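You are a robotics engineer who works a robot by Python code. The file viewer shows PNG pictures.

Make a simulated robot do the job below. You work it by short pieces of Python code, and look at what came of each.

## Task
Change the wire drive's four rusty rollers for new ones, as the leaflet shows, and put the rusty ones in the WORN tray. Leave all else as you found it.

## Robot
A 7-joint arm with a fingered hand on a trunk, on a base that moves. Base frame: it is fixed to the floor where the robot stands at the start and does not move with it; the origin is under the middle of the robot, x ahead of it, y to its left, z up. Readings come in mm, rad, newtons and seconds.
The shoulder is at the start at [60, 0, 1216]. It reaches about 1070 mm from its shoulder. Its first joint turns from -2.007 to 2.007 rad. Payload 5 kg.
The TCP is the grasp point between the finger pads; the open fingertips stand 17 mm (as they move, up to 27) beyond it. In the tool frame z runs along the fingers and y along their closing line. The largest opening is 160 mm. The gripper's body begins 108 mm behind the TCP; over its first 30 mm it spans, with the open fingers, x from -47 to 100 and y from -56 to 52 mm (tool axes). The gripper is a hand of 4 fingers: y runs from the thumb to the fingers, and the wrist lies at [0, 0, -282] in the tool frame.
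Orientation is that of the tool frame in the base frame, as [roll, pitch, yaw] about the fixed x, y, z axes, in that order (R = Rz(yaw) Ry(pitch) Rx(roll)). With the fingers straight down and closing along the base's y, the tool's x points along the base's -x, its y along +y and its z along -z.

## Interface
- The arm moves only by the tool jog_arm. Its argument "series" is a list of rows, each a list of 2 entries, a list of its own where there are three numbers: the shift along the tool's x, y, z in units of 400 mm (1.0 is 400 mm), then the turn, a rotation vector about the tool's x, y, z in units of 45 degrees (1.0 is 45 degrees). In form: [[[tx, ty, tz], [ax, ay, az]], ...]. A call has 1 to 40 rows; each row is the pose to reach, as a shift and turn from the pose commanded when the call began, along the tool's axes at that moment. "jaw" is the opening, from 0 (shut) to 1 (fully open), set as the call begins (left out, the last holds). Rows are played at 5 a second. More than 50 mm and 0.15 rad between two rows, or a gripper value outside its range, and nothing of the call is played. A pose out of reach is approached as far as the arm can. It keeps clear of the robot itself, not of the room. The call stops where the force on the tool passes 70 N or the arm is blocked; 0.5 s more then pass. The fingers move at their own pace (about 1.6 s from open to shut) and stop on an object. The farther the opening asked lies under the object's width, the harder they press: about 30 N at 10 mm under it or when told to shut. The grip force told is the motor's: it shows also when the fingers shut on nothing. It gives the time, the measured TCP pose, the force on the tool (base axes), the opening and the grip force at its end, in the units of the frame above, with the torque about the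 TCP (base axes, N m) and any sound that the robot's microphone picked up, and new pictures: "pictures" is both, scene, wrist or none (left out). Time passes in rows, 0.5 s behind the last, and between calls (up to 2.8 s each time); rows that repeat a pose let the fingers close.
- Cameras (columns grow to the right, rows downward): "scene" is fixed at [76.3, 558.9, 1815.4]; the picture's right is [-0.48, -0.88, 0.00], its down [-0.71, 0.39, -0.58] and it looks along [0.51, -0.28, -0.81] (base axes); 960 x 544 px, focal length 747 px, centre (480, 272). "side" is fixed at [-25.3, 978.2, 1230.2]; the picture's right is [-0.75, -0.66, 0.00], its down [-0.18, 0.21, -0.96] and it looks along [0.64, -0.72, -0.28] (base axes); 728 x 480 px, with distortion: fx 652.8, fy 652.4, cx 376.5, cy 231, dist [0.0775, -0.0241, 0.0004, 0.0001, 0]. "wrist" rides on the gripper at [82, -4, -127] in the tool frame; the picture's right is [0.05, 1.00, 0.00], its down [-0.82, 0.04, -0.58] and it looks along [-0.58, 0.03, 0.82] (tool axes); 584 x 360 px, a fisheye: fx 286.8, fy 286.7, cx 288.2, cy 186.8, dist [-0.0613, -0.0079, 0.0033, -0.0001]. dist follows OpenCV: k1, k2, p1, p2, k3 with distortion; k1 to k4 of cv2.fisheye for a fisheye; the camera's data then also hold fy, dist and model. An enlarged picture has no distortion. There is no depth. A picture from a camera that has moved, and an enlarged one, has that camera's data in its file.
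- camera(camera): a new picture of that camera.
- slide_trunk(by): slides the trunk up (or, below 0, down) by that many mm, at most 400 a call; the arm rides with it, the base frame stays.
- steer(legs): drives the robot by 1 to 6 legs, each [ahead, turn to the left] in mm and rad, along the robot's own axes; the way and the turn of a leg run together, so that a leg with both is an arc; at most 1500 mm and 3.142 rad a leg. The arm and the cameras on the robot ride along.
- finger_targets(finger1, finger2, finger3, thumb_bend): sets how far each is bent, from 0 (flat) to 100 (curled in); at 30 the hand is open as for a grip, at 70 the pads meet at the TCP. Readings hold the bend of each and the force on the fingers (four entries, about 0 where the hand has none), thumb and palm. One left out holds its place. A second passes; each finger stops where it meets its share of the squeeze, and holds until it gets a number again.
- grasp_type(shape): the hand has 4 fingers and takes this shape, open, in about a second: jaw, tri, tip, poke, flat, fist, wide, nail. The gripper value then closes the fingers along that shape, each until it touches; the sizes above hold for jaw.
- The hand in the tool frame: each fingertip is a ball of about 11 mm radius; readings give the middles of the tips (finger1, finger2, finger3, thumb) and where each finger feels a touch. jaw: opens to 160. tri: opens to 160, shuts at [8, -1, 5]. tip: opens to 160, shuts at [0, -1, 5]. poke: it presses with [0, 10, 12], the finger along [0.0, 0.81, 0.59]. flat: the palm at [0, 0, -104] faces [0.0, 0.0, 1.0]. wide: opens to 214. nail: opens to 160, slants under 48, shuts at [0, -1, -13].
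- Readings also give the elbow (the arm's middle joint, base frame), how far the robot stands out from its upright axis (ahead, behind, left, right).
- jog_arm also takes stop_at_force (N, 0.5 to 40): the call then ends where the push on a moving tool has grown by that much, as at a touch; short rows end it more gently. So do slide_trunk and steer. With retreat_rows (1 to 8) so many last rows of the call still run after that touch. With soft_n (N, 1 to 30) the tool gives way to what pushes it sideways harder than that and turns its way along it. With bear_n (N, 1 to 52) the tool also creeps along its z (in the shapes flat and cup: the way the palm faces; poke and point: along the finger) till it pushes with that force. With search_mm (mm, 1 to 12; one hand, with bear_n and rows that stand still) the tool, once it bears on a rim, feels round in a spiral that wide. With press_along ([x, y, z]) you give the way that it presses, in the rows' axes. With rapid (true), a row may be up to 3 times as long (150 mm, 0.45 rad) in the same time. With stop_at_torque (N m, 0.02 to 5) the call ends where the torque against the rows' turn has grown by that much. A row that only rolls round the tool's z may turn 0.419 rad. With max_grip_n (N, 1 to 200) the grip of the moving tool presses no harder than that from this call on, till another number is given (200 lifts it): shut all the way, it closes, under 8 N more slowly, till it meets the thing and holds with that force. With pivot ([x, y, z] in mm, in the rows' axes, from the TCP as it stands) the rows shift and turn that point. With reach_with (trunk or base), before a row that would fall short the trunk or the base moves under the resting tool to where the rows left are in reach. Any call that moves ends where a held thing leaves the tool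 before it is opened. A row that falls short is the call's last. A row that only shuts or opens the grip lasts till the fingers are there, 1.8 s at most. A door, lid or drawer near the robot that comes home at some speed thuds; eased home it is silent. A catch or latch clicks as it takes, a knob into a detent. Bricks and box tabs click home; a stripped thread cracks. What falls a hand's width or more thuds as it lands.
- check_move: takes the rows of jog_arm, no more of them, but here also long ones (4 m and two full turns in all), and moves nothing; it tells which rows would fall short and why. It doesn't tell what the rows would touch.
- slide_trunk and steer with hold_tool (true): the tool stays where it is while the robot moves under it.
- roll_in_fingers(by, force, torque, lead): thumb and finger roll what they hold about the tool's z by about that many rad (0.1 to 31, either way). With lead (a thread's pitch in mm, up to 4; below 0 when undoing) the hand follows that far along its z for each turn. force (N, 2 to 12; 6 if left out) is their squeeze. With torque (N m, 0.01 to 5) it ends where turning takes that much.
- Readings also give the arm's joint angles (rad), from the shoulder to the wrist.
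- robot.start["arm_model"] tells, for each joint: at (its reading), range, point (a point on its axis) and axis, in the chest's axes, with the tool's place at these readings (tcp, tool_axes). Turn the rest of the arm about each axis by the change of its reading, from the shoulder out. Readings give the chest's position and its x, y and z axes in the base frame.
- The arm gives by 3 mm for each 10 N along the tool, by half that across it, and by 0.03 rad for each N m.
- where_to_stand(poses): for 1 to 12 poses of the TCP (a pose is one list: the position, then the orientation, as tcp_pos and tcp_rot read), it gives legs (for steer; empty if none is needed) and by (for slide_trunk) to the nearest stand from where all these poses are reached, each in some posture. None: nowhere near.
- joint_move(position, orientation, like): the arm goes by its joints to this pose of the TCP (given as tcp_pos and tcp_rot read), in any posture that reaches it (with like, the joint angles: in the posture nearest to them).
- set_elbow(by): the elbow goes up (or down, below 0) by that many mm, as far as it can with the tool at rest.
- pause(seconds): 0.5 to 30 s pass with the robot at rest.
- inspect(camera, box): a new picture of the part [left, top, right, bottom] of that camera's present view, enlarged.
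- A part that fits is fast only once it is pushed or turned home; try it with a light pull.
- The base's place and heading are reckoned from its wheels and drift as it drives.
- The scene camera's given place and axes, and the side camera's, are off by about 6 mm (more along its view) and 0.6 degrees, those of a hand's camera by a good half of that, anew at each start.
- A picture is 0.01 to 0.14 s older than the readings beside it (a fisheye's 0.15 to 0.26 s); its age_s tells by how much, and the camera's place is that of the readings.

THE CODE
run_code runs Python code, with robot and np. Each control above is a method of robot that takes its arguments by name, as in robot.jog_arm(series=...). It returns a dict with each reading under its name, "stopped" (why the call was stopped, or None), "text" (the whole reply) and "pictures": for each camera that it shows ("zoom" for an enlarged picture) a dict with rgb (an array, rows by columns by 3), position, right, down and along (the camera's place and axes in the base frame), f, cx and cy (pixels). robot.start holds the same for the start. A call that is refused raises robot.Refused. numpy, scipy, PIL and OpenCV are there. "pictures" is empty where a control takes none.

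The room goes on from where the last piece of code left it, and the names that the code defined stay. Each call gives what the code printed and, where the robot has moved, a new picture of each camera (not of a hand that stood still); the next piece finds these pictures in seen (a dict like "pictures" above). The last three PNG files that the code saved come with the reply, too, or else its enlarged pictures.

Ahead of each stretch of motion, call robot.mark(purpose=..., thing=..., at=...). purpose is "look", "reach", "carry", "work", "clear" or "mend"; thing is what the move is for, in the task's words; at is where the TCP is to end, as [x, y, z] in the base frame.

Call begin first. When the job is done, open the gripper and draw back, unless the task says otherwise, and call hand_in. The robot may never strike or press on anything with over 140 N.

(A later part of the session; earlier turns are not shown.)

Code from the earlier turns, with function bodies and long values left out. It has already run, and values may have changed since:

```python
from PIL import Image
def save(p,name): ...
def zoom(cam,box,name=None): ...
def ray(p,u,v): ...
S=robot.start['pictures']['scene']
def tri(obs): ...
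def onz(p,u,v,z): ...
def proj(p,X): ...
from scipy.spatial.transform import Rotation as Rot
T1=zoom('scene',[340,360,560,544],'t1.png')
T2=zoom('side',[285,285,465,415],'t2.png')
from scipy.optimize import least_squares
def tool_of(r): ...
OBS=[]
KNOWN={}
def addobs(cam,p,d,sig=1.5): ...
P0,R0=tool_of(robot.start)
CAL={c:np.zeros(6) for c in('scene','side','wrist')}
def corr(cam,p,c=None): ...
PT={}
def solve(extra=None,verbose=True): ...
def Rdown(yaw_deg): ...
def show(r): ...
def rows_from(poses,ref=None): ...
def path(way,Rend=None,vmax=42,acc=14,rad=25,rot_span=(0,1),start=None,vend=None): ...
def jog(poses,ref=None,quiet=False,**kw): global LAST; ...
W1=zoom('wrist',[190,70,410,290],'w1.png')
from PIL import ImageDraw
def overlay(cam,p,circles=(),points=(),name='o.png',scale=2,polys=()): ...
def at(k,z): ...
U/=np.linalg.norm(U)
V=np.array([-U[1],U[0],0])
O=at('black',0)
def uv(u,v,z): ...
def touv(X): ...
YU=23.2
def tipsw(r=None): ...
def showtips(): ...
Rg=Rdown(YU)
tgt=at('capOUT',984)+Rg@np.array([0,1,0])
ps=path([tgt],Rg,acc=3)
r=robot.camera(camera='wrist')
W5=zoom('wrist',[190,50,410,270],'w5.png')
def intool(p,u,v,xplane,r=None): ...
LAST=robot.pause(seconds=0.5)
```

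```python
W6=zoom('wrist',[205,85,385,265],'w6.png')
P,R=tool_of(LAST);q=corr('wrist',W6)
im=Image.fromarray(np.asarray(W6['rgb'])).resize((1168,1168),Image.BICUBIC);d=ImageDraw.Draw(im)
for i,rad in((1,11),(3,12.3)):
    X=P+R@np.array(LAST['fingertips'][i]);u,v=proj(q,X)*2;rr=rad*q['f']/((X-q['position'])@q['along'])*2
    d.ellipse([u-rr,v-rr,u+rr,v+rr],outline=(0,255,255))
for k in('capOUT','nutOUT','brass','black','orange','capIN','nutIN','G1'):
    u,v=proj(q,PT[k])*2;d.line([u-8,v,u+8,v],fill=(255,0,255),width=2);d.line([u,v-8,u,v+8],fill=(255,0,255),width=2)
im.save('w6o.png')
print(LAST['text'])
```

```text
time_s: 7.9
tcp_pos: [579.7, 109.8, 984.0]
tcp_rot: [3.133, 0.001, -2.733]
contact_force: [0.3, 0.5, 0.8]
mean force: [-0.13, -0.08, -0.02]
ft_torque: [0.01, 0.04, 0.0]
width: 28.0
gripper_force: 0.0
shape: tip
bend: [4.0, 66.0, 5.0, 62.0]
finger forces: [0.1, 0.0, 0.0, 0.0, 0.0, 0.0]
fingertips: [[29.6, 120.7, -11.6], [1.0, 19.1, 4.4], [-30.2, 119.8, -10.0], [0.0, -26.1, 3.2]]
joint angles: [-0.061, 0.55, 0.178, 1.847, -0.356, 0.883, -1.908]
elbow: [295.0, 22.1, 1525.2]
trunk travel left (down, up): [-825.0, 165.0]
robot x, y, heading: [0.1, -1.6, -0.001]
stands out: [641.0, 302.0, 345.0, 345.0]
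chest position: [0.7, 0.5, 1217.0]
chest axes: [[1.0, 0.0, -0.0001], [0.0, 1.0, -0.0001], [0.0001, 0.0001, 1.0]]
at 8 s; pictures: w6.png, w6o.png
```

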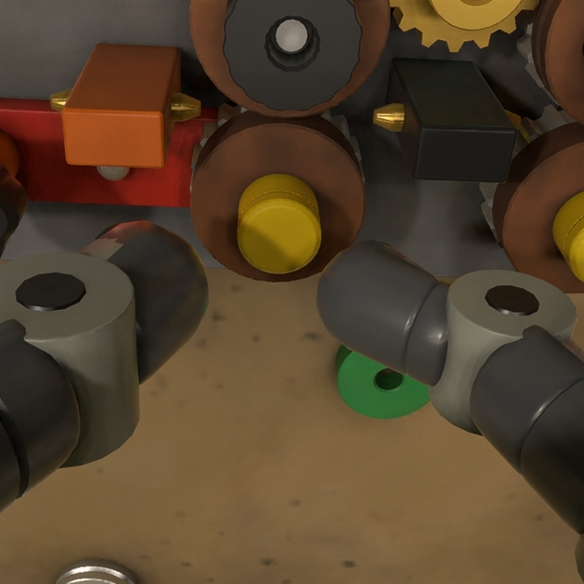

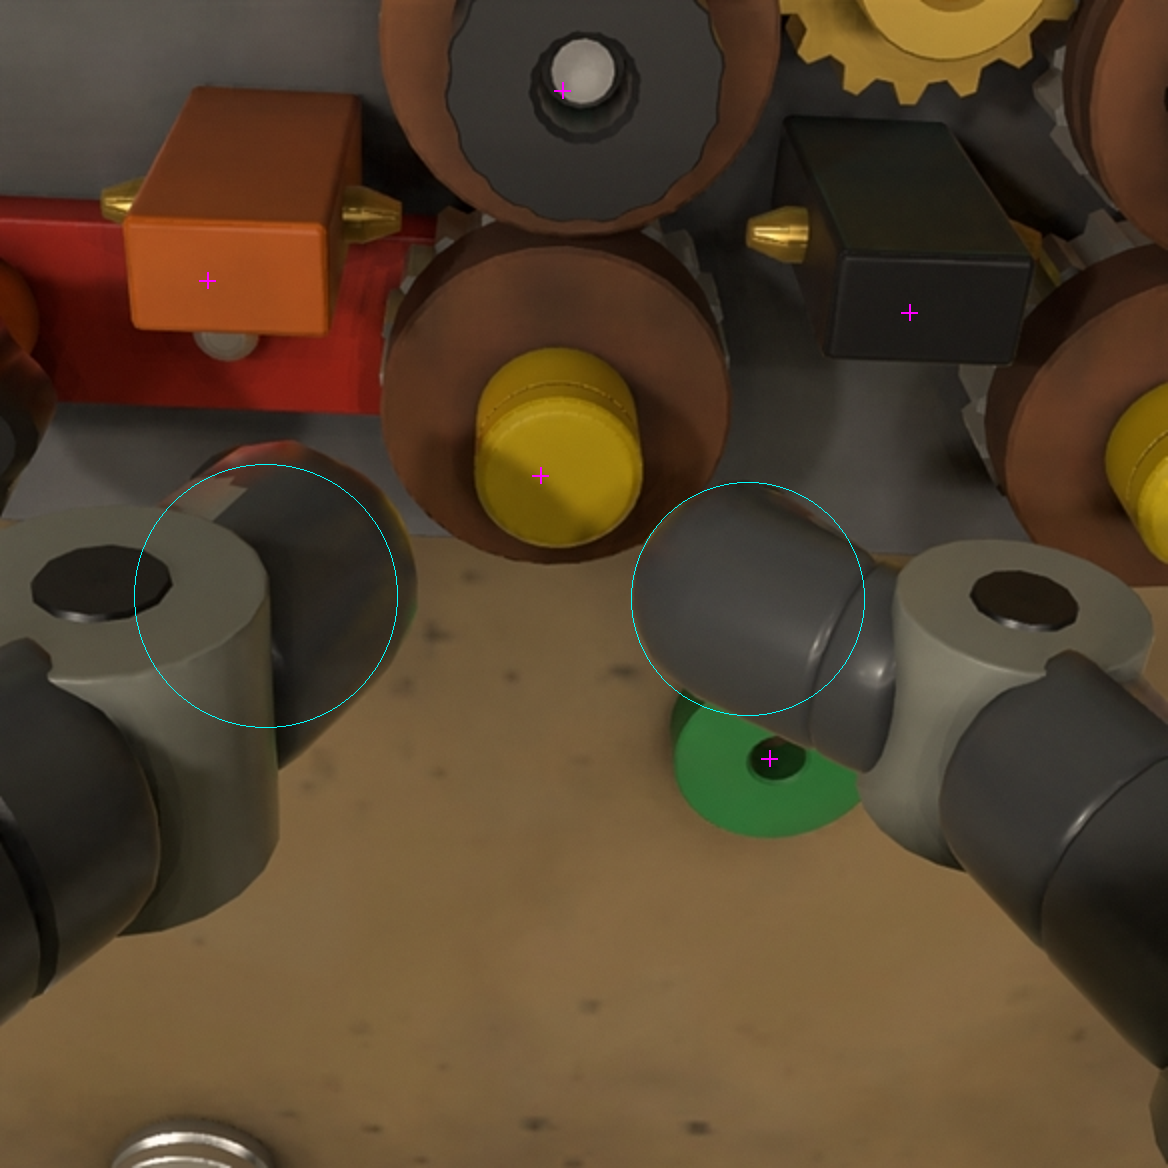

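```python
LAST=robot.pause(seconds=1.0);show(LAST);print(LAST['bend'],LAST['tcp_rot'])
W7=zoom('wrist',[205,60,405,260],'w7.png')
print({k:np.round(np.array(v)*1000) if k in('right','down','along') else v for k,v in W7.items() if k!='rgb'})
print({k:np.round(np.array(v)*1000) if k in('right','down','along') else v for k,v in W6.items() if k!='rgb'})
```

```text
t 8.9 P [579.7 109.8 984. ] yaw 23.4 zax [   -4.     7. -1000.] F [0.7, 0.7, 0.3] T [0.0, 0.01, 0.03] w 28.8 gf 0.1 ff [0.0, 0.0, 0.0, 0.1, 0.0, 0.0] stop None
   | mean force: [-0.1, -0.04, -0.18]
   tips [0.7, 24.1, 6.2] [0.1, -26.5, 4.1] q [-0.061, 0.55, 0.178, 1.847, -0.356, 0.883, -1.908]
[1.0, 63.0, 1.0, 63.0] [3.133, -0.001, -2.733]
{'position': array([ 506.1,   73. , 1110.7]), 'right': array([-443.,  896.,   10.]), 'down': array([735., 357., 577.]), 'along': array([ 513.,  262., -817.]), 'f': 723.1, 'cx': 237.1, 'cy': 378.2, 'age_s': 0.229}
{'position': array([ 506.1,   73. , 1110.7]), 'right': array([-443.,  896.,   10.]), 'down': array([735., 357., 577.]), 'along': array([ 513.,  262., -817.]), 'f': 844.5, 'cx': 267.7, 'cy': 333.6, 'age_s': 0.198}
at 9 s; pictures: scene, wrist, side, w7.png
```

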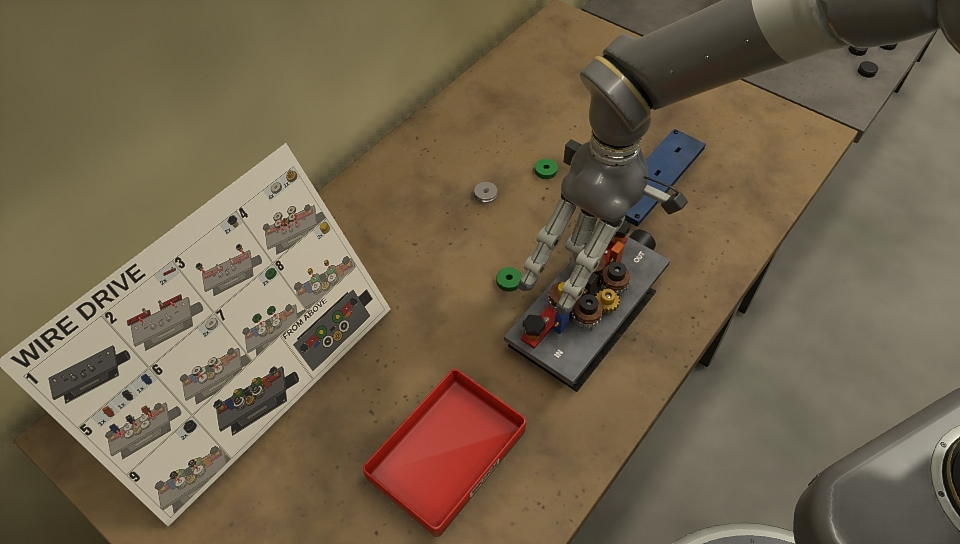

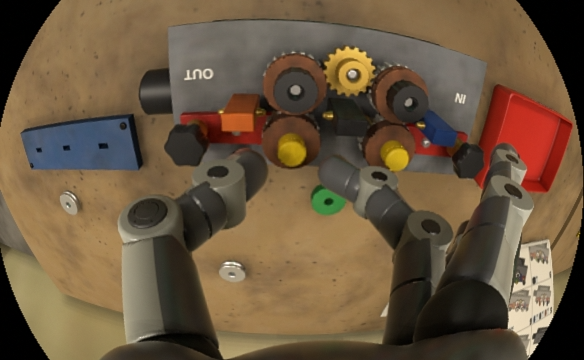

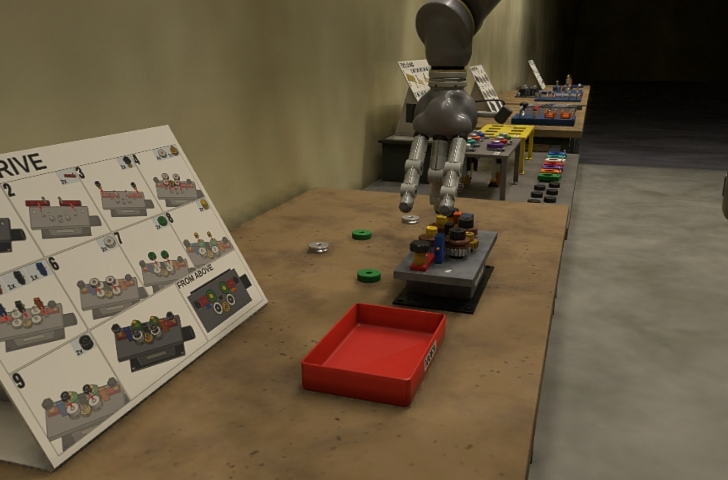

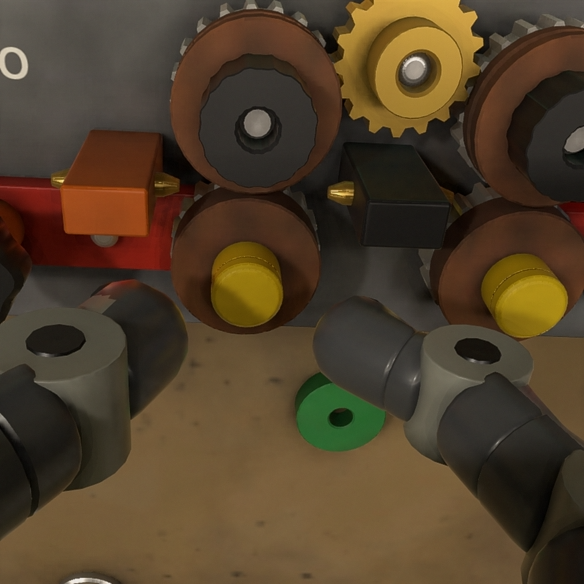

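```python
# wrist camera nominal mount, from the first picture
pw=robot.start['pictures']['wrist']
Mw=np.array([pw['right'],pw['down'],pw['along']],float).T;u_,_,vt_=np.linalg.svd(Mw);Mw=u_@vt_
MT=R0.T@Mw;CT=R0.T@(np.array(pw['position'])-P0);print(CT,np.round(MT.T*1000))
def camtool(p):
    M=np.array([p['right'],p['down'],p['along']],float).T;u_,_,vt_=np.linalg.svd(M);M=u_@vt_
    R=M@MT.T;return np.array(p['position'])-R@CT,R
addobs('wrist',W7,{'nutOUT':(258.5,128),'capOUT':(247,292),'brass':(417.5,73),'orange':(106,211.5),'black':(405.5,225),'capIN':(531,306),'G1':(341,417)},1.0)
addobs('wrist',W5,{'S1':(123,578),'nutIN':(568,166)},2)
P2,R2=tool_of(LAST)
KNOWN['h1']=P2+R2@np.array(LAST['fingertips'][1]);KNOWN['h3']=P2+R2@np.array(LAST['fingertips'][3])
addobs('wrist',W7,{'h1':(365,347),'h3':(127,340)},3)
POSEKEY={'f':tuple(pw['position']),'g':tuple(W1['position']),'h':tuple(W7['position'])}
PERR={}
def moved(p,e):
    P,R=camtool(p);Q=Rot.from_rotvec(e[3:]*1e-3).as_matrix();q=dict(p)
    q['position']=P+e[:3]+Q@(np.array(p['position'])-P)
    for k in('right','down','along'): q[k]=Q@np.array(p[k])
    return q
def solve(verbose=True):
    names=sorted({o[2] for o in OBS if o[2] not in KNOWN});names=[n for n in names if sum(o[2]==n for o in OBS)>=2]
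    keys=list(dict.fromkeys(tuple(o[1]['position']) for o in OBS if o[0]=='wrist'))
    x0=np.concatenate([CAL[c] for c in CAL]+[PT[n] if n in PT else tri([(corr(o[0],o[1]),*o[3]) for o in OBS if o[2]==n])[0] for n in names]+[PERR.get(k,np.zeros(6)) for k in keys])
    use=[o for o in OBS if o[2] in names or o[2] in KNOWN];n0=18+3*len(names)
    def unpack(x):
        C={c:x[6*i:6*i+6] for i,c in enumerate(CAL)}
        P={n:x[18+3*i:21+3*i] for i,n in enumerate(names)};P.update(KNOWN)
        return C,P,{k:x[n0+6*i:n0+6*i+6] for i,k in enumerate(keys)}
    def f(x):
        C,P,E=unpack(x);r=[];cache={}
        for cam,p,k,uv_,s in use:
            tip=k in KNOWN
            key=(cam,tuple(p['position']),p['f'],p['cx'],p['cy'],tip)
            if key not in cache: cache[key]=corr(cam,moved(p,E[key[1]]) if cam=='wrist' and not tip else p,C[cam])
            X=P[k]
            if tip and cam!='wrist' and POSEKEY.get(k[0]) in E: X=X+E[POSEKEY[k[0]]][:3]
            r+=list((proj(cache[key],X)-uv_)/s)
        for c in C: r+=list(C[c]/(np.array([6,6,10,10,10,10.])*(0.55 if c=='wrist' else 1)))
        for e in E.values(): r+=list(e/np.array([.7,.7,.7,3,3,3]))
        for grp in (['capIN','capOUT'],['nutIN','nutOUT'],['blue','black','orange'],['S1','S2','G1','G2'],['slot1','slot2','slot3'],['cornerINf','cornerINb','cornerOUT']):
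            for g in grp[1:]: r.append((P[g][2]-P[grp[0]][2])/0.2)
        return np.array(r)
    s=least_squares(f,x0,loss='soft_l1',f_scale=2)
    C,P,E=unpack(s.x);CAL.update({c:C[c].copy() for c in C});PT.update({n:P[n].copy() for n in names});PERR.update({k:E[k].copy() for k in E})
    sd=np.sqrt(np.diag(np.linalg.inv(s.jac.T@s.jac)))
    if verbose:
        print('cost',s.cost,{c:CAL[c] for c in CAL},sd[12:18]);print(list(PERR.values()))
        for i,n in enumerate(names): print(n,PT[n],sd[18+3*i:21+3*i])
        rr=f(s.x)
        for i,o in enumerate(use):
            if np.abs(rr[2*i:2*i+2]).max()>1.7: print('  res',o[0],o[2],rr[2*i:2*i+2]*o[4])
solve()
e=PERR[tuple(W7['position'])];Pc,Rc=camtool(W7)
print('tool',Pc,Pc+e[:3],'cap in tool',(Rot.from_rotvec(e[3:]*1e-3).as_matrix()@Rc).T@(PT['capOUT']-Pc-e[:3]))
```

```text
[  81.9   -4.2 -127.1] [[  52.  999.    1.]
 [-816.   43. -577.]
 [-576.   29.  817.]]
cost 32.101315212125016 {'scene': array([-3.2,  0.2,  4.7,  6.7, -4.3,  2.5]), 'side': array([ 3.6,  1.4, -1.1,  1.8,  9. , -5. ]), 'wrist': array([-2.8, -1.3, -4.7,  3. , -1.6,  0.3])} [0.6 0.6 0.8 3.  2.5 2.5]
[array([ 0. , -0.2, -0.3,  0.9, -1. , -1.8]), array([-0.8,  1.1,  0.1, -0.3,  1.1, -0.6]), array([ 0.2, -0.3,  0.5, -0.6,  0.8,  0.8]), array([ 0.5, -0.4, -0.3, -0.2, -0.3,  1. ])]
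G1 [661.5 200.1 860.1] [1.1 1.  1.3]
G2 [837.3  25.2 860. ] [1.6 1.2 1.3]
S1 [839.5 144.5 860. ] [1.7 1.2 1.3]
S2 [ 839.8 -139.2  860.1] [1.6 1.1 1.3]
black [547.3 135.5 954.1] [0.7 0.7 0.8]
blue [519.2 199.9 954. ] [0.7 0.8 0.8]
brass [518.9 122.8 940.7] [0.7 0.7 0.9]
bs1 [666.1 -45.9 864.7] [1.1 0.8 1.2]
bs2 [ 795.4 -223.6  864.9] [1.8 1.2 1.7]
capIN [551.6 176.6 954. ] [0.7 0.8 0.8]
capOUT [580.  110.1 953.9] [0.7 0.7 0.8]
cornerINb [544.1 277.5 910.6] [1.2 1.3 1. ]
cornerINf [438.7 229.7 910.6] [0.8 1.  1. ]
cornerOUT [541.6  -8.3 910.6] [0.8 0.8 1. ]
footINf [446.7 211.5 852.2] [0.9 1.  1.2]
nutIN [514.1 160.2 955.2] [0.7 0.7 0.8]
nutOUT [542.5  93.9 955.2] [0.7 0.7 0.8]
orange [575.1  70.9 954.1] [0.7 0.7 0.8]
slot1 [702.7 -71.  862.7] [1.2 0.9 1.3]
slot2 [ 730.2 -135.3  862.7] [1.3 1.  1.3]
slot3 [ 758.  -199.6  862.7] [1.5 1.1 1.3]
  res side brass [-2.6 -0.4]
  res scene g0 [-11.6   3.1]
  res wrist h1 [-9.8 -1.1]
tool [579.1 110.4 983.6] [579.3 110.1 984.1] cap in tool [-0.7 -0.6 30.2]
at 9 s; pictures: none, as the robot has not moved
```

```python
def rel(dl,rots=None,**kw):
    """rows as tool-frame offsets in mm (and deg) from the commanded pose"""
    global LAST
    rows=[[[float(a)/400 for a in d],[0.,0.,0.] if rots is None else [float(a)/45 for a in rots[i]]] for i,d in enumerate(dl)]
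    quiet=kw.pop('quiet',False)
    LAST=robot.jog_arm(series=rows,**kw)
    if not quiet: show(LAST)
    return LAST
robot.mark(purpose='reach',thing='yellow cap on the OUT roller',at=list(at('capOUT',958)))
r=rel([[-1,0,5],[-1,0,10],[-1,0,15],[-1,0,19],[-1,0,22],[-1,0,24],[-1,0,25.5],[-1,0,27],[-1,0,28.5],[-1,0,30]],stop_at_force=3);showtips();print(r['text'])
W8=zoom('wrist',[205,85,385,265],'w8.png')
```

```text
t 11.7 P [579.6 111.1 956.4] yaw 23.4 zax [   -2.     6. -1000.] F [0.6, 0.4, 1.1] T [-0.06, 0.0, 0.0] w 28.1 gf 0.0 ff [0.1, 0.1, 0.0, 0.1, 2.1, 0.0] stop stopped in row 10: the force on the tool changed by as much as was asked; the commanded pose now lies on the row's line, as far along as the tool got
   | touch: [-, -, -, [0.3, -23.1, 13.8]]
   | joints allow a turn about the tool's z of: [6.283, -1.571]
   | stopped in row 10: the force on the tool changed by as much as was asked; the commanded pose now lies on the row's line, as far along as the tool got
   tips [-0.5, 25.4, 6.1] [0.1, -26.5, 4.1] q [-0.068, 0.602, 0.173, 1.85, -0.354, 0.819, -1.874]
   f1 [-90.5 -10.6 973.2]
   f2 [  9.4  20.6 950.5]
   f3 [-89.3  49.2 972.7]
   th [ 61.3  20.2 952.1]
time_s: 11.7
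tcp_pos: [579.6, 111.1, 956.4]
tcp_rot: [3.135, 0.001, -2.733]
contact_force: [0.6, 0.4, 1.1]
ft_torque: [-0.06, 0.0, 0.0]
width: 28.1
gripper_force: 0.0
shape: tip
bend: [1.0, 63.0, 1.0, 63.0]
finger forces: [0.1, 0.1, 0.0, 0.1, 2.1, 0.0]
fingertips: [[30.2, 125.5, -16.0], [-0.5, 25.4, 6.1], [-29.6, 124.1, -15.5], [0.1, -26.5, 4.1]]
touch: [-, -, -, [0.3, -23.1, 13.8]]
joint angles: [-0.068, 0.602, 0.173, 1.85, -0.354, 0.819, -1.874]
elbow: [308.9, 26.9, 1511.6]
joints allow a turn about the tool's z of: [6.283, -1.571]
trunk travel left (down, up): [-825.0, 165.0]
robot x, y, heading: [0.1, -1.6, -0.001]
stands out: [643.0, 302.0, 345.0, 345.0]
chest position: [0.6, 0.5, 1217.0]
chest axes: [[1.0, 0.0, 0.0], [0.0, 1.0, -0.0001], [0.0, 0.0001, 1.0]]
stopped in row 10: the force on the tool changed by as much as was asked; the commanded pose now lies on the row's line, as far along as the tool got
at 12 s; pictures: scene, wrist, side, w8.png
```

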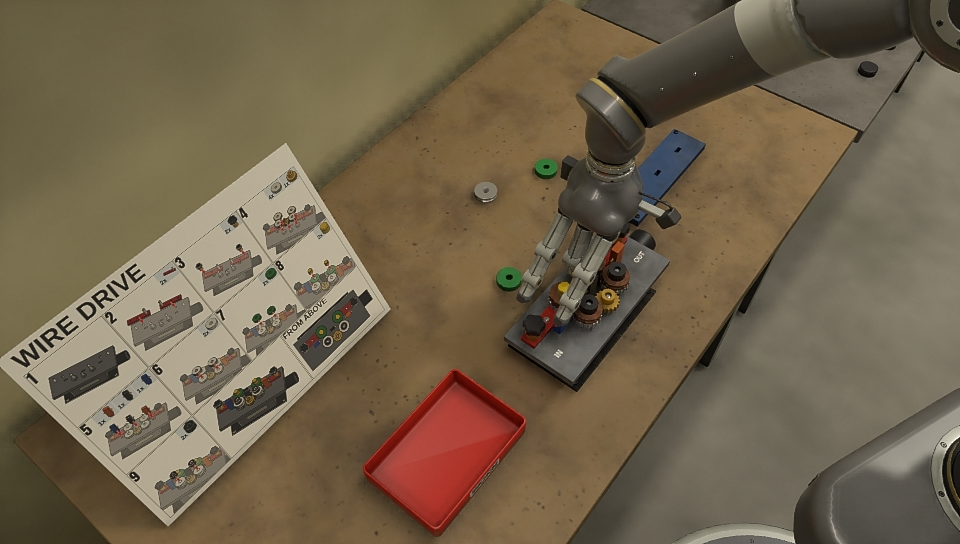

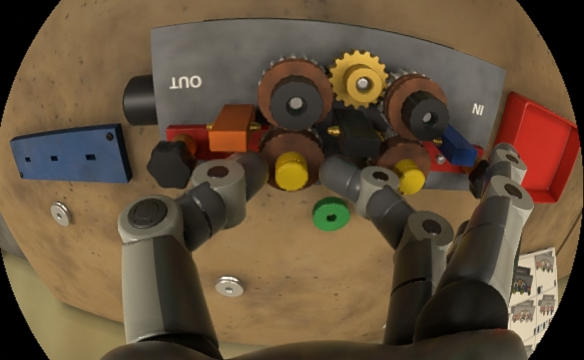

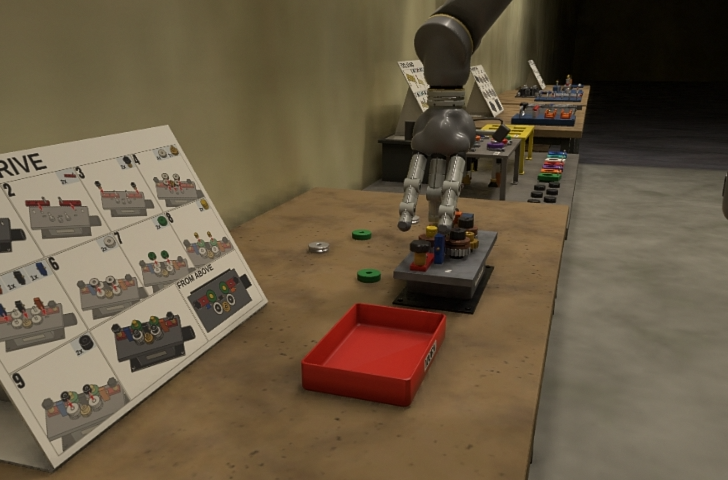

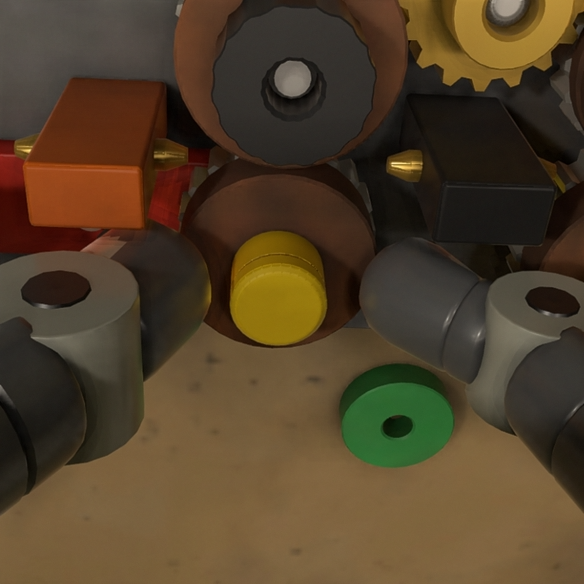

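```python
robot.mark(purpose='work',thing='yellow cap on the OUT roller',at=list(at('capOUT',975)))
r=rel([[0,0,-0.5]]*6,jaw=0,max_grip_n=20);print([l for l in r['text'].split('\n') if 'touch' in l]);showtips()
W9=zoom('wrist',[205,85,385,265],'w9.png')
if 14<r['width']<21:
    r=rel([[0,0,-z] for z in (1,2,3,4.5,6,8,10,13,16)],stop_at_force=18);showtips()
    W10=zoom('wrist',[205,85,385,265],'w10.png')
```

```text
t 13.5 P [580.6 110.8 958.1] yaw 23.4 zax [   -5.    12. -1000.] F [0.8, -2.4, 3.2] T [0.17, 0.05, 0.01] w 17.3 gf 19.8 ff [0.1, 17.8, 0.0, 0.0, 22.1, 0.0] stop None
   | mean force: [0.42, -2.04, 3.48]
   | touch: [-, [-0.8, 19.0, 18.2], -, [-0.9, -12.0, 7.5]]
   | joints allow a turn about the tool's z of: [6.283, -1.571]
   tips [0.3, 20.7, 6.6] [0.1, -18.4, 4.4] q [-0.061, 0.6, 0.176, 1.848, -0.351, 0.826, -1.881]
['touch: [-, [-0.8, 19.0, 18.2], -, [-0.9, -12.0, 7.5]]']
   f1 [-72.   -9.6 959.8]
   f2 [ 14.7  20.6 951.8]
   f3 [-71.1  50.6 960.8]
   th [ 53.8  20.9 953.5]
t 15.7 P [579.2 111.1 971.6] yaw 23.4 zax [   -2.     5. -1000.] F [0.4, -0.6, -0.5] T [-0.01, 0.0, -0.01] w 16.1 gf 20.2 ff [0.0, 16.1, 0.1, 0.1, 16.1, 0.0] stop None
   | touch: [-, [-0.5, 18.6, 17.4], -, [-1.1, -20.0, 18.1]]
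   | joints allow a turn about the tool's z of: [6.283, -1.571]
   | heard: pop
   tips [0.3, 20.7, 6.6] [0.3, -18.7, 4.4] q [-0.066, 0.572, 0.176, 1.848, -0.358, 0.855, -1.887]
   f1 [-65.4  -9.9 968.9]
   f2 [ 13.9  19.4 965.1]
   f3 [-63.2  49.3 967.8]
   th [ 53.3  19.6 967.1]
at 16 s; pictures: scene, wrist, side, w9.png, w10.png
```

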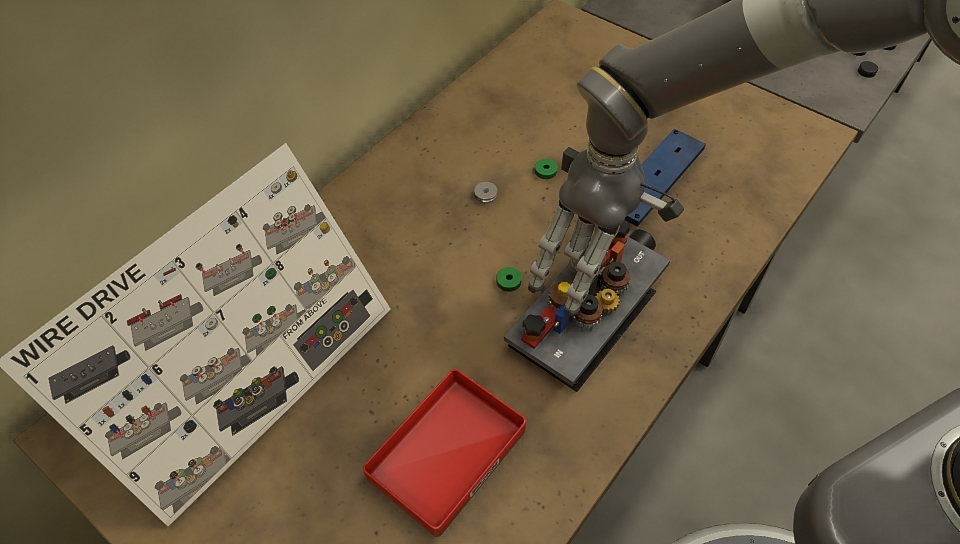

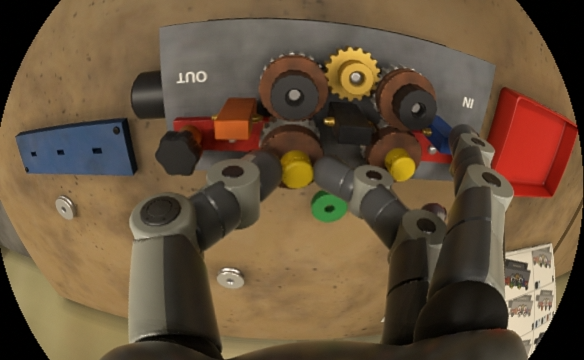

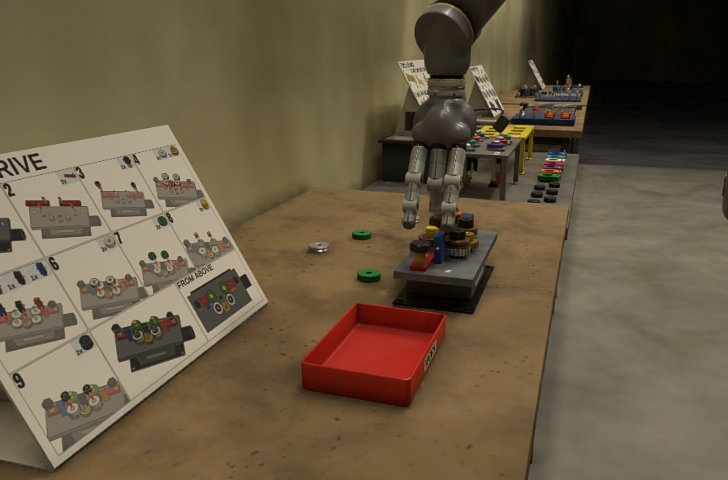

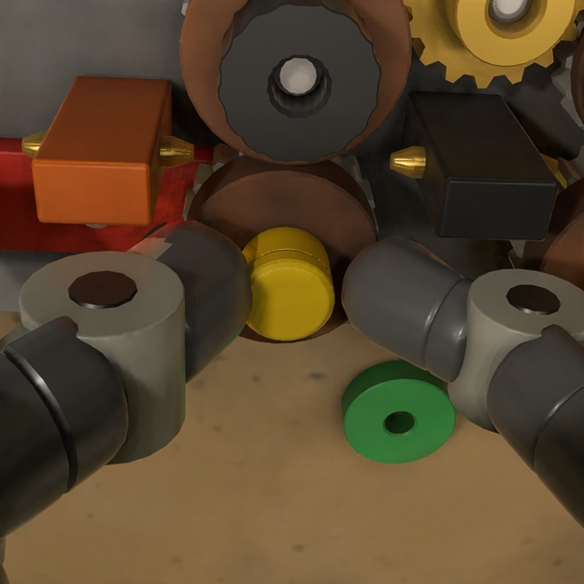

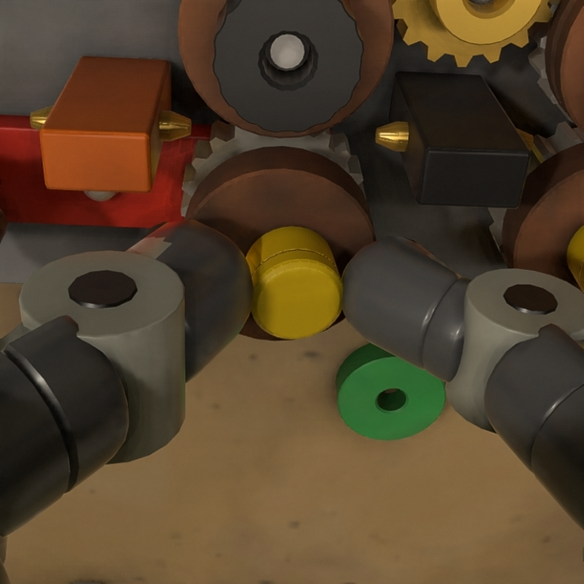

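```python
print(LAST['text'])
E4=zoom('side',[392,190,513,270],'e4.png')
E5=zoom('scene',[510,240,670,350],'e5.png')
W11=zoom('wrist',[370,70,500,200],'w11.png')
```

```text
time_s: 15.7
tcp_pos: [579.2, 111.1, 971.6]
tcp_rot: [3.136, 0.0, -2.734]
contact_force: [0.4, -0.6, -0.5]
ft_torque: [-0.01, 0.0, -0.01]
width: 16.1
gripper_force: 20.2
shape: tip
bend: [22.0, 65.0, 24.0, 67.0]
finger forces: [0.0, 16.1, 0.1, 0.1, 16.1, 0.0]
fingertips: [[29.4, 100.1, 3.3], [0.3, 20.7, 6.6], [-29.8, 97.7, 4.3], [0.3, -18.7, 4.4]]
touch: [-, [-0.5, 18.6, 17.4], -, [-1.1, -20.0, 18.1]]
joint angles: [-0.066, 0.572, 0.176, 1.848, -0.358, 0.855, -1.887]
elbow: [300.8, 23.7, 1518.5]
joints allow a turn about the tool's z of: [6.283, -1.571]
trunk travel left (down, up): [-825.0, 165.0]
robot x, y, heading: [0.1, -1.6, -0.001]
stands out: [642.0, 302.0, 345.0, 345.0]
chest position: [0.7, 0.5, 1217.0]
chest axes: [[1.0, 0.0002, -0.0001], [-0.0002, 1.0, -0.0001], [0.0001, 0.0001, 1.0]]
heard: pop
at 16 s; pictures: e4.png, e5.png, w11.png
```

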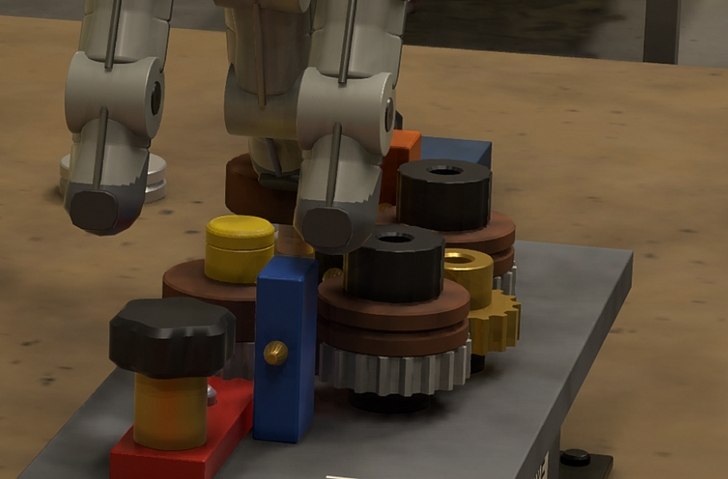

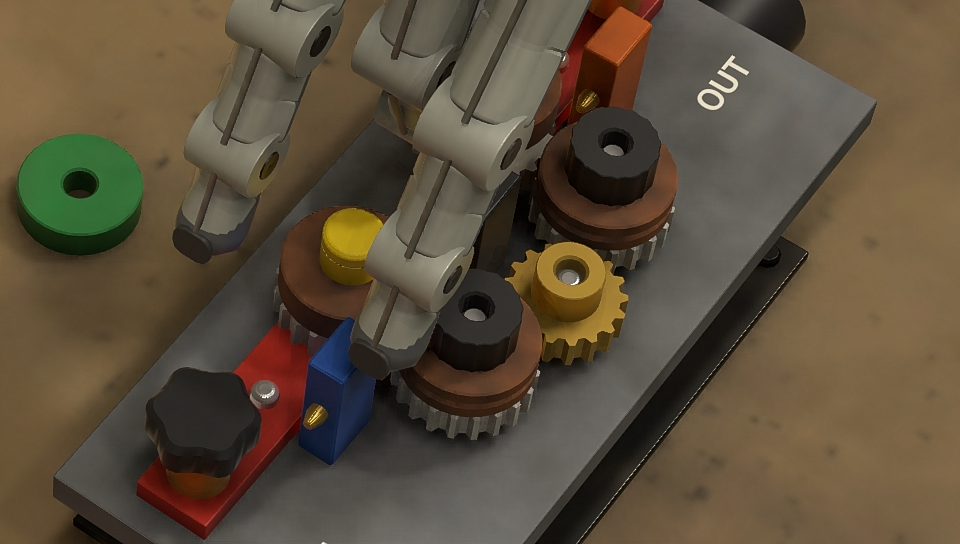

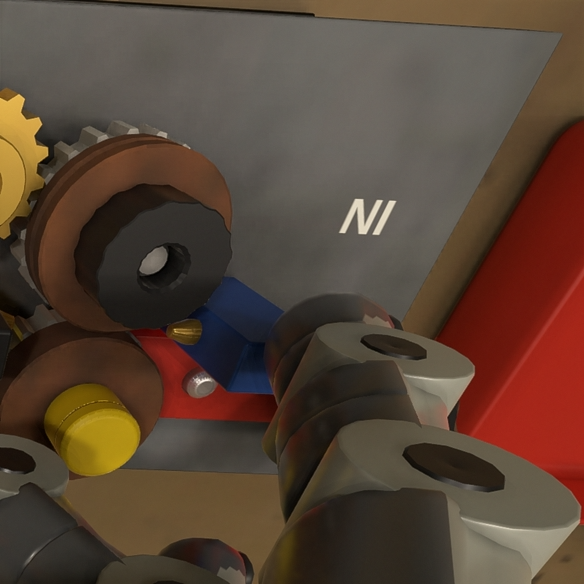

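```python
O=at('black',0);U=PT['nutOUT']-PT['nutIN']+PT['capOUT']-PT['capIN'];U[2]=0;U/=np.linalg.norm(U);V=np.array([-U[1],U[0],0]);YU=np.degrees(np.arctan2(V[1],V[0]));print(O,YU)
t1,t2=corr('scene',T1),corr('side',T2)
for a,b in (((493,28),(297,69)),((704,178),(625,110)),((443,502),(492,349)),((224,320),(93,287))):
    X,res=tri([(t1,*a),(t2,*b)]);print(touv(X),X,res)
print('floor',touv(tri([(t1,497,70),(t2,303,147)])[0]))
print('bottom',touv(tri([(t1,443,521),(t2,488,449)])[0]))
s=corr('scene',S)
for px in ((856,131),(570,543),(555,0),(16,440)): print('table',touv(onz(s,*px,848)))
for px in ((169,526),(391,310)): print('leaf',touv(onz(s,*px,848)))
for k in('G1','G2','S1','S2','capIN','capOUT','nutIN','nutOUT','brass','blue','orange'): print(k,touv(PT[k]))
```

```text
[547.3 135.5   0. ] 23.172671835017333
[-203.    84.8  882.9] [545.4 355.5 882.9] [0. 0.]
[-203.2  -40.   883.8] [430.6 306.6 883.8] [0.3 0.3]
[-387.5  -40.9  883.8] [357.2 475.7 883.8] [0.2 0.2]
[-386.8   85.4  882.4] [473.6 524.7 882.4] [0.2 0.2]
floor [-207.9   80.1  853.8]
bottom [-386.9  -39.3  850.9]
table [ 652.1 -166.   848. ]
table [-289.  -174.2  848. ]
table [643.2 504.  848. ]
table [-647.2  500.9  848. ]
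leaf [-590.2  240.2  848. ]
leaf [-169.9  240.3  848. ]
G1 [-14.5 130.4 860.1]
G2 [215.5 223.2 860. ]
S1 [106.7 272.2 860. ]
S2 [367.6 160.8 860.1]
capIN [-36.1  20.1 954. ]
capOUT [ 36.2  20.1 953.9]
nutIN [-35.7 -20.9 955.2]
nutOUT [ 36.4 -20.8 955.2]
brass [  0.5 -31.1 940.7]
blue [-70.3  -0.5 954. ]
orange [ 70.4   0.1 954.1]
at 16 s; pictures: none, as the robot has not moved
```

```python
YV=YU-90
def touch_txt(r=None): return [l for l in (r or LAST)['text'].split('\n') if l.startswith('touch')]
def down_until(dz,step=1.5,f=2.5,dx=0,dy=0,**kw):
    n=int(np.ceil(dz/step));return rel([[dx*min(1,(i+1)/2),dy*min(1,(i+1)/2),dz*(i+1)/n] for i in range(n)],stop_at_force=f,**kw)
P,_=tool_of(LAST);tgt=uv(-232,21,887)
robot.mark(purpose='carry',thing='rusty roller (OUT, back) to the WORN tray',at=list(uv(-232,21,880)))
ps=path([P+[0,0,45],uv(-232,21,1010),tgt],Rdown(YV),rad=28,rot_span=(0.1,0.8),vmax=36,acc=9)
print(len(ps),robot.check_move(series=rows_from(ps))['text'])
jog(ps);print(touch_txt())
W12=zoom('wrist',[205,85,385,265],'w12.png')
```

```text
20 every row is in reach
fingertips at the last pose, as now bent (base frame): [[557.0, 424.0, 885.0], [496.0, 365.0, 882.0], [579.0, 368.0, 884.0], [459.0, 350.0, 884.0]]
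t 20.0 P [475.2 356.8 887.7] yaw -66.6 zax [   -3.    -3. -1000.] F [-0.2, 0.2, -0.6] T [0.01, -0.01, -0.01] w 16.0 gf 20.2 ff [0.0, 16.1, 0.0, 0.0, 16.1, 0.0] stop None
   | touch: [-, [-1.5, 19.2, 18.6], -, [-0.9, -20.5, 18.1]]
   | joints allow a turn about the tool's z of: [4.189, -3.665]
   tips [0.3, 20.7, 6.6] [0.3, -18.7, 4.4] q [-0.77, 0.756, -0.077, 1.784, -0.089, 0.707, 0.047]
['touch: [-, [-1.5, 19.2, 18.6], -, [-0.9, -20.5, 18.1]]']
at 20 s; pictures: scene, wrist, side, w12.png
```

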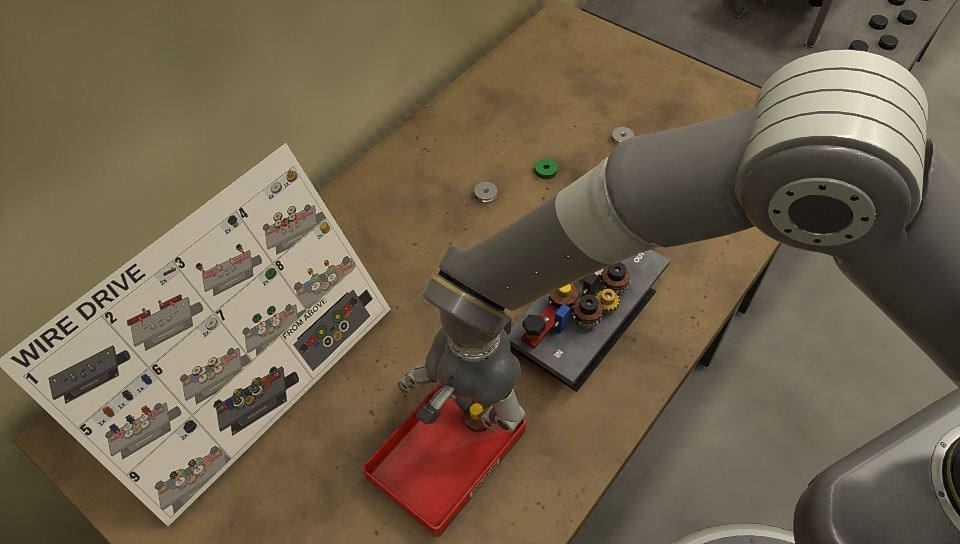

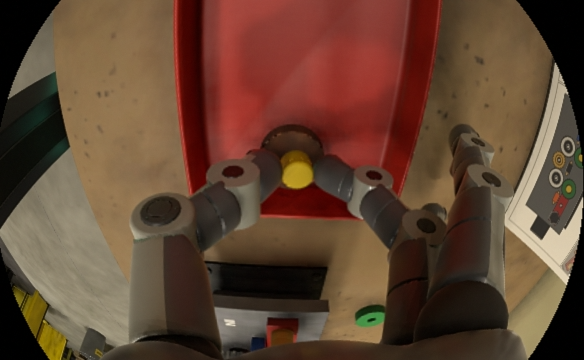

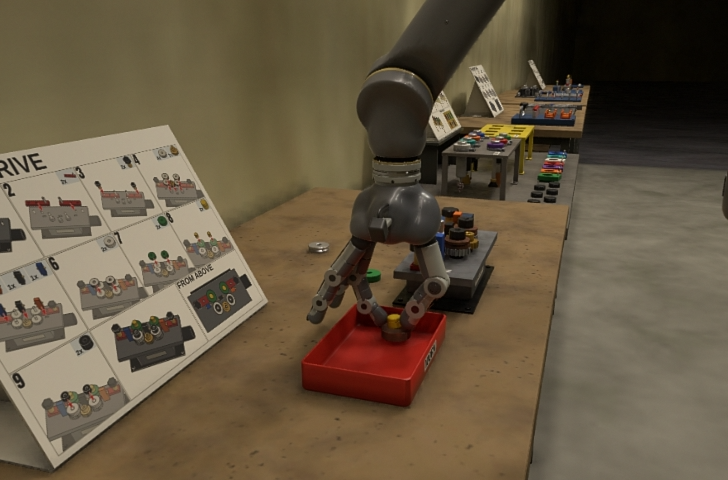

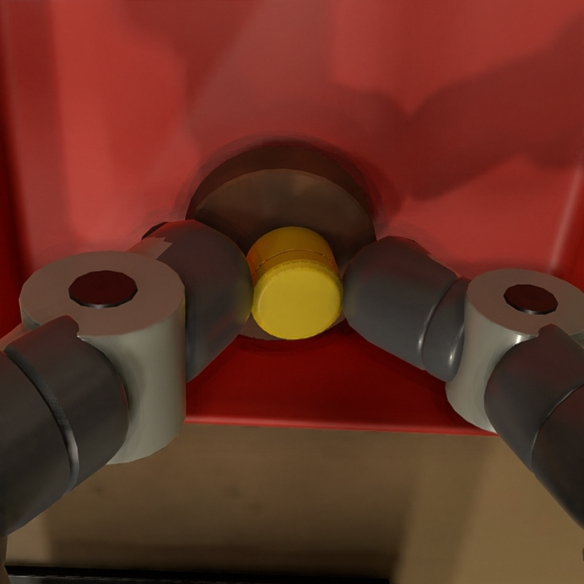

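```python
E6=zoom('side',[335,275,456,355],'e6.png')
P,R=tool_of(LAST);q=corr('side',E6)
im=Image.fromarray(np.asarray(E6['rgb'])).resize((1456,958),Image.BICUBIC);d=ImageDraw.Draw(im)
for i,rad in((1,11),(3,13)):
    X=P+R@np.array(LAST['fingertips'][i]);u,v=proj(q,X)*2;rr=rad*q['f']/((X-q['position'])@q['along'])*2
    d.ellipse([u-rr,v-rr,u+rr,v+rr],outline=(0,255,255))
for z in (17,29):
  for t in np.linspace(0,6.28,60):
    u,v=proj(q,P+R@np.array([20*np.cos(t),-0.7+20*np.sin(t),z]))*2;d.ellipse([u-1,v-1,u+1,v+1],fill=(0,255,0))
im.save('e6o.png')
```

```text
at 20 s; pictures: e6.png, e6o.png
```

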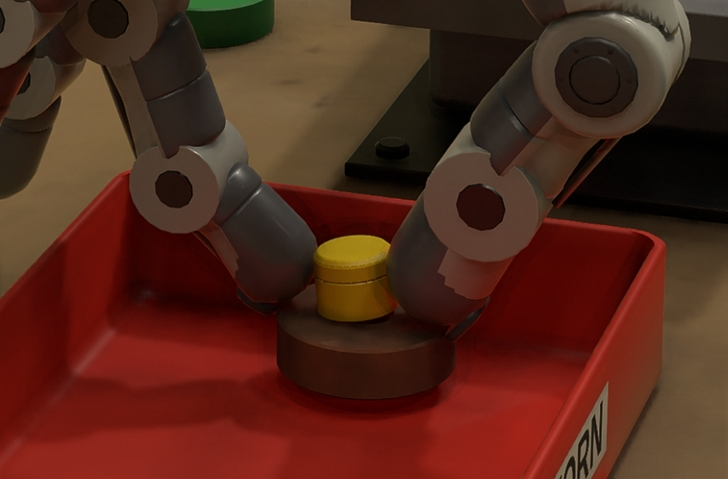

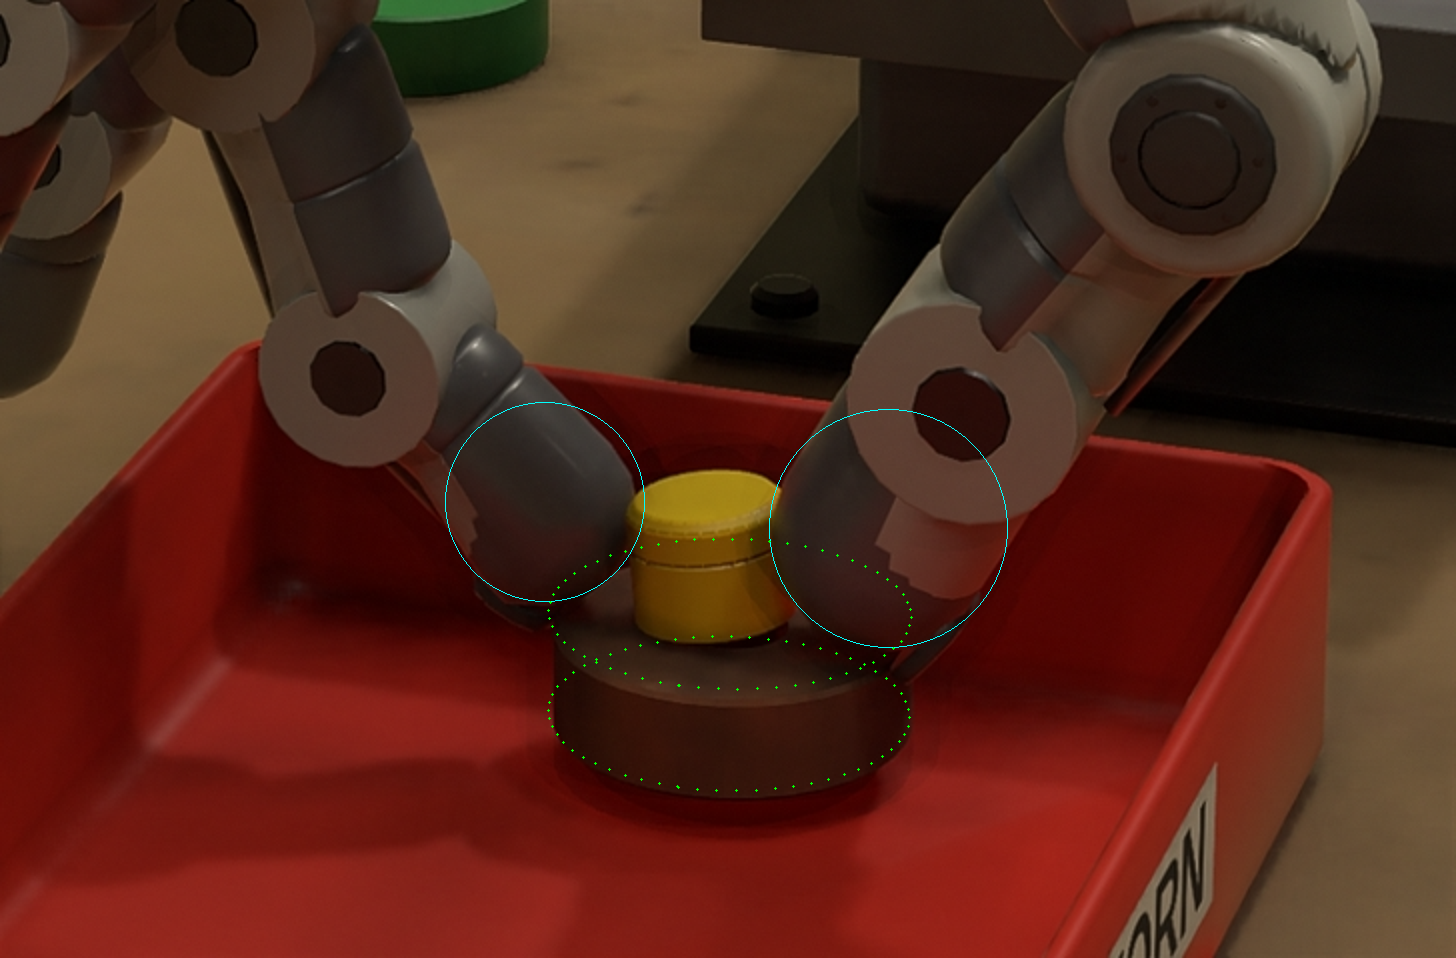

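```python
down_until(11,step=1.5,f=2.5)
robot.mark(purpose='clear',thing='rusty roller (OUT, back) in the WORN tray',at=list(uv(-232,21,930)))
r=rel([[0,0,0]]*4,jaw=28/160);print(touch_txt())
E7=zoom('side',[335,275,456,355],'e7.png')
```

```text
t 21.7 P [477.3 359.1 883.1] yaw -67.1 zax [   -2.    -3. -1000.] F [0.1, -0.3, 1.4] T [-0.02, -0.03, -0.02] w 16.1 gf 20.1 ff [0.0, 16.4, 0.0, 0.0, 16.3, 0.0] stop stopped in row 6: the force on the tool changed by as much as was asked; the commanded pose now lies on the row's line, as far along as the tool got
   | touch: [-, [-1.5, 18.7, 17.7], -, [-1.4, -19.7, 17.7]]
   | joints allow a turn about the tool's z of: [4.189, -3.665]
   | stopped in row 6: the force on the tool changed by as much as was asked; the commanded pose now lies on the row's line, as far along as the tool got
   tips [0.3, 20.7, 6.6] [0.3, -18.7, 4.4] q [-0.771, 0.766, -0.079, 1.778, -0.086, 0.7, 0.058]
t 23.3 P [477.2 359.1 882.8] yaw -67.1 zax [   -2.    -3. -1000.] F [-0.6, 0.4, -0.1] T [-0.03, 0.0, 0.01] w 29.9 gf 0.0 ff [0.1, 0.0, 0.0, 0.0, 0.0, 0.0] stop None
   | mean force: [0.1, 0.06, 0.2]
   | joints allow a turn about the tool's z of: [4.189, -3.665]
   tips [0.3, 25.1, 5.8] [-0.4, -26.6, 4.0] q [-0.771, 0.766, -0.079, 1.778, -0.086, 0.7, 0.056]
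[]
at 23 s; pictures: scene, wrist, side, e7.png
```

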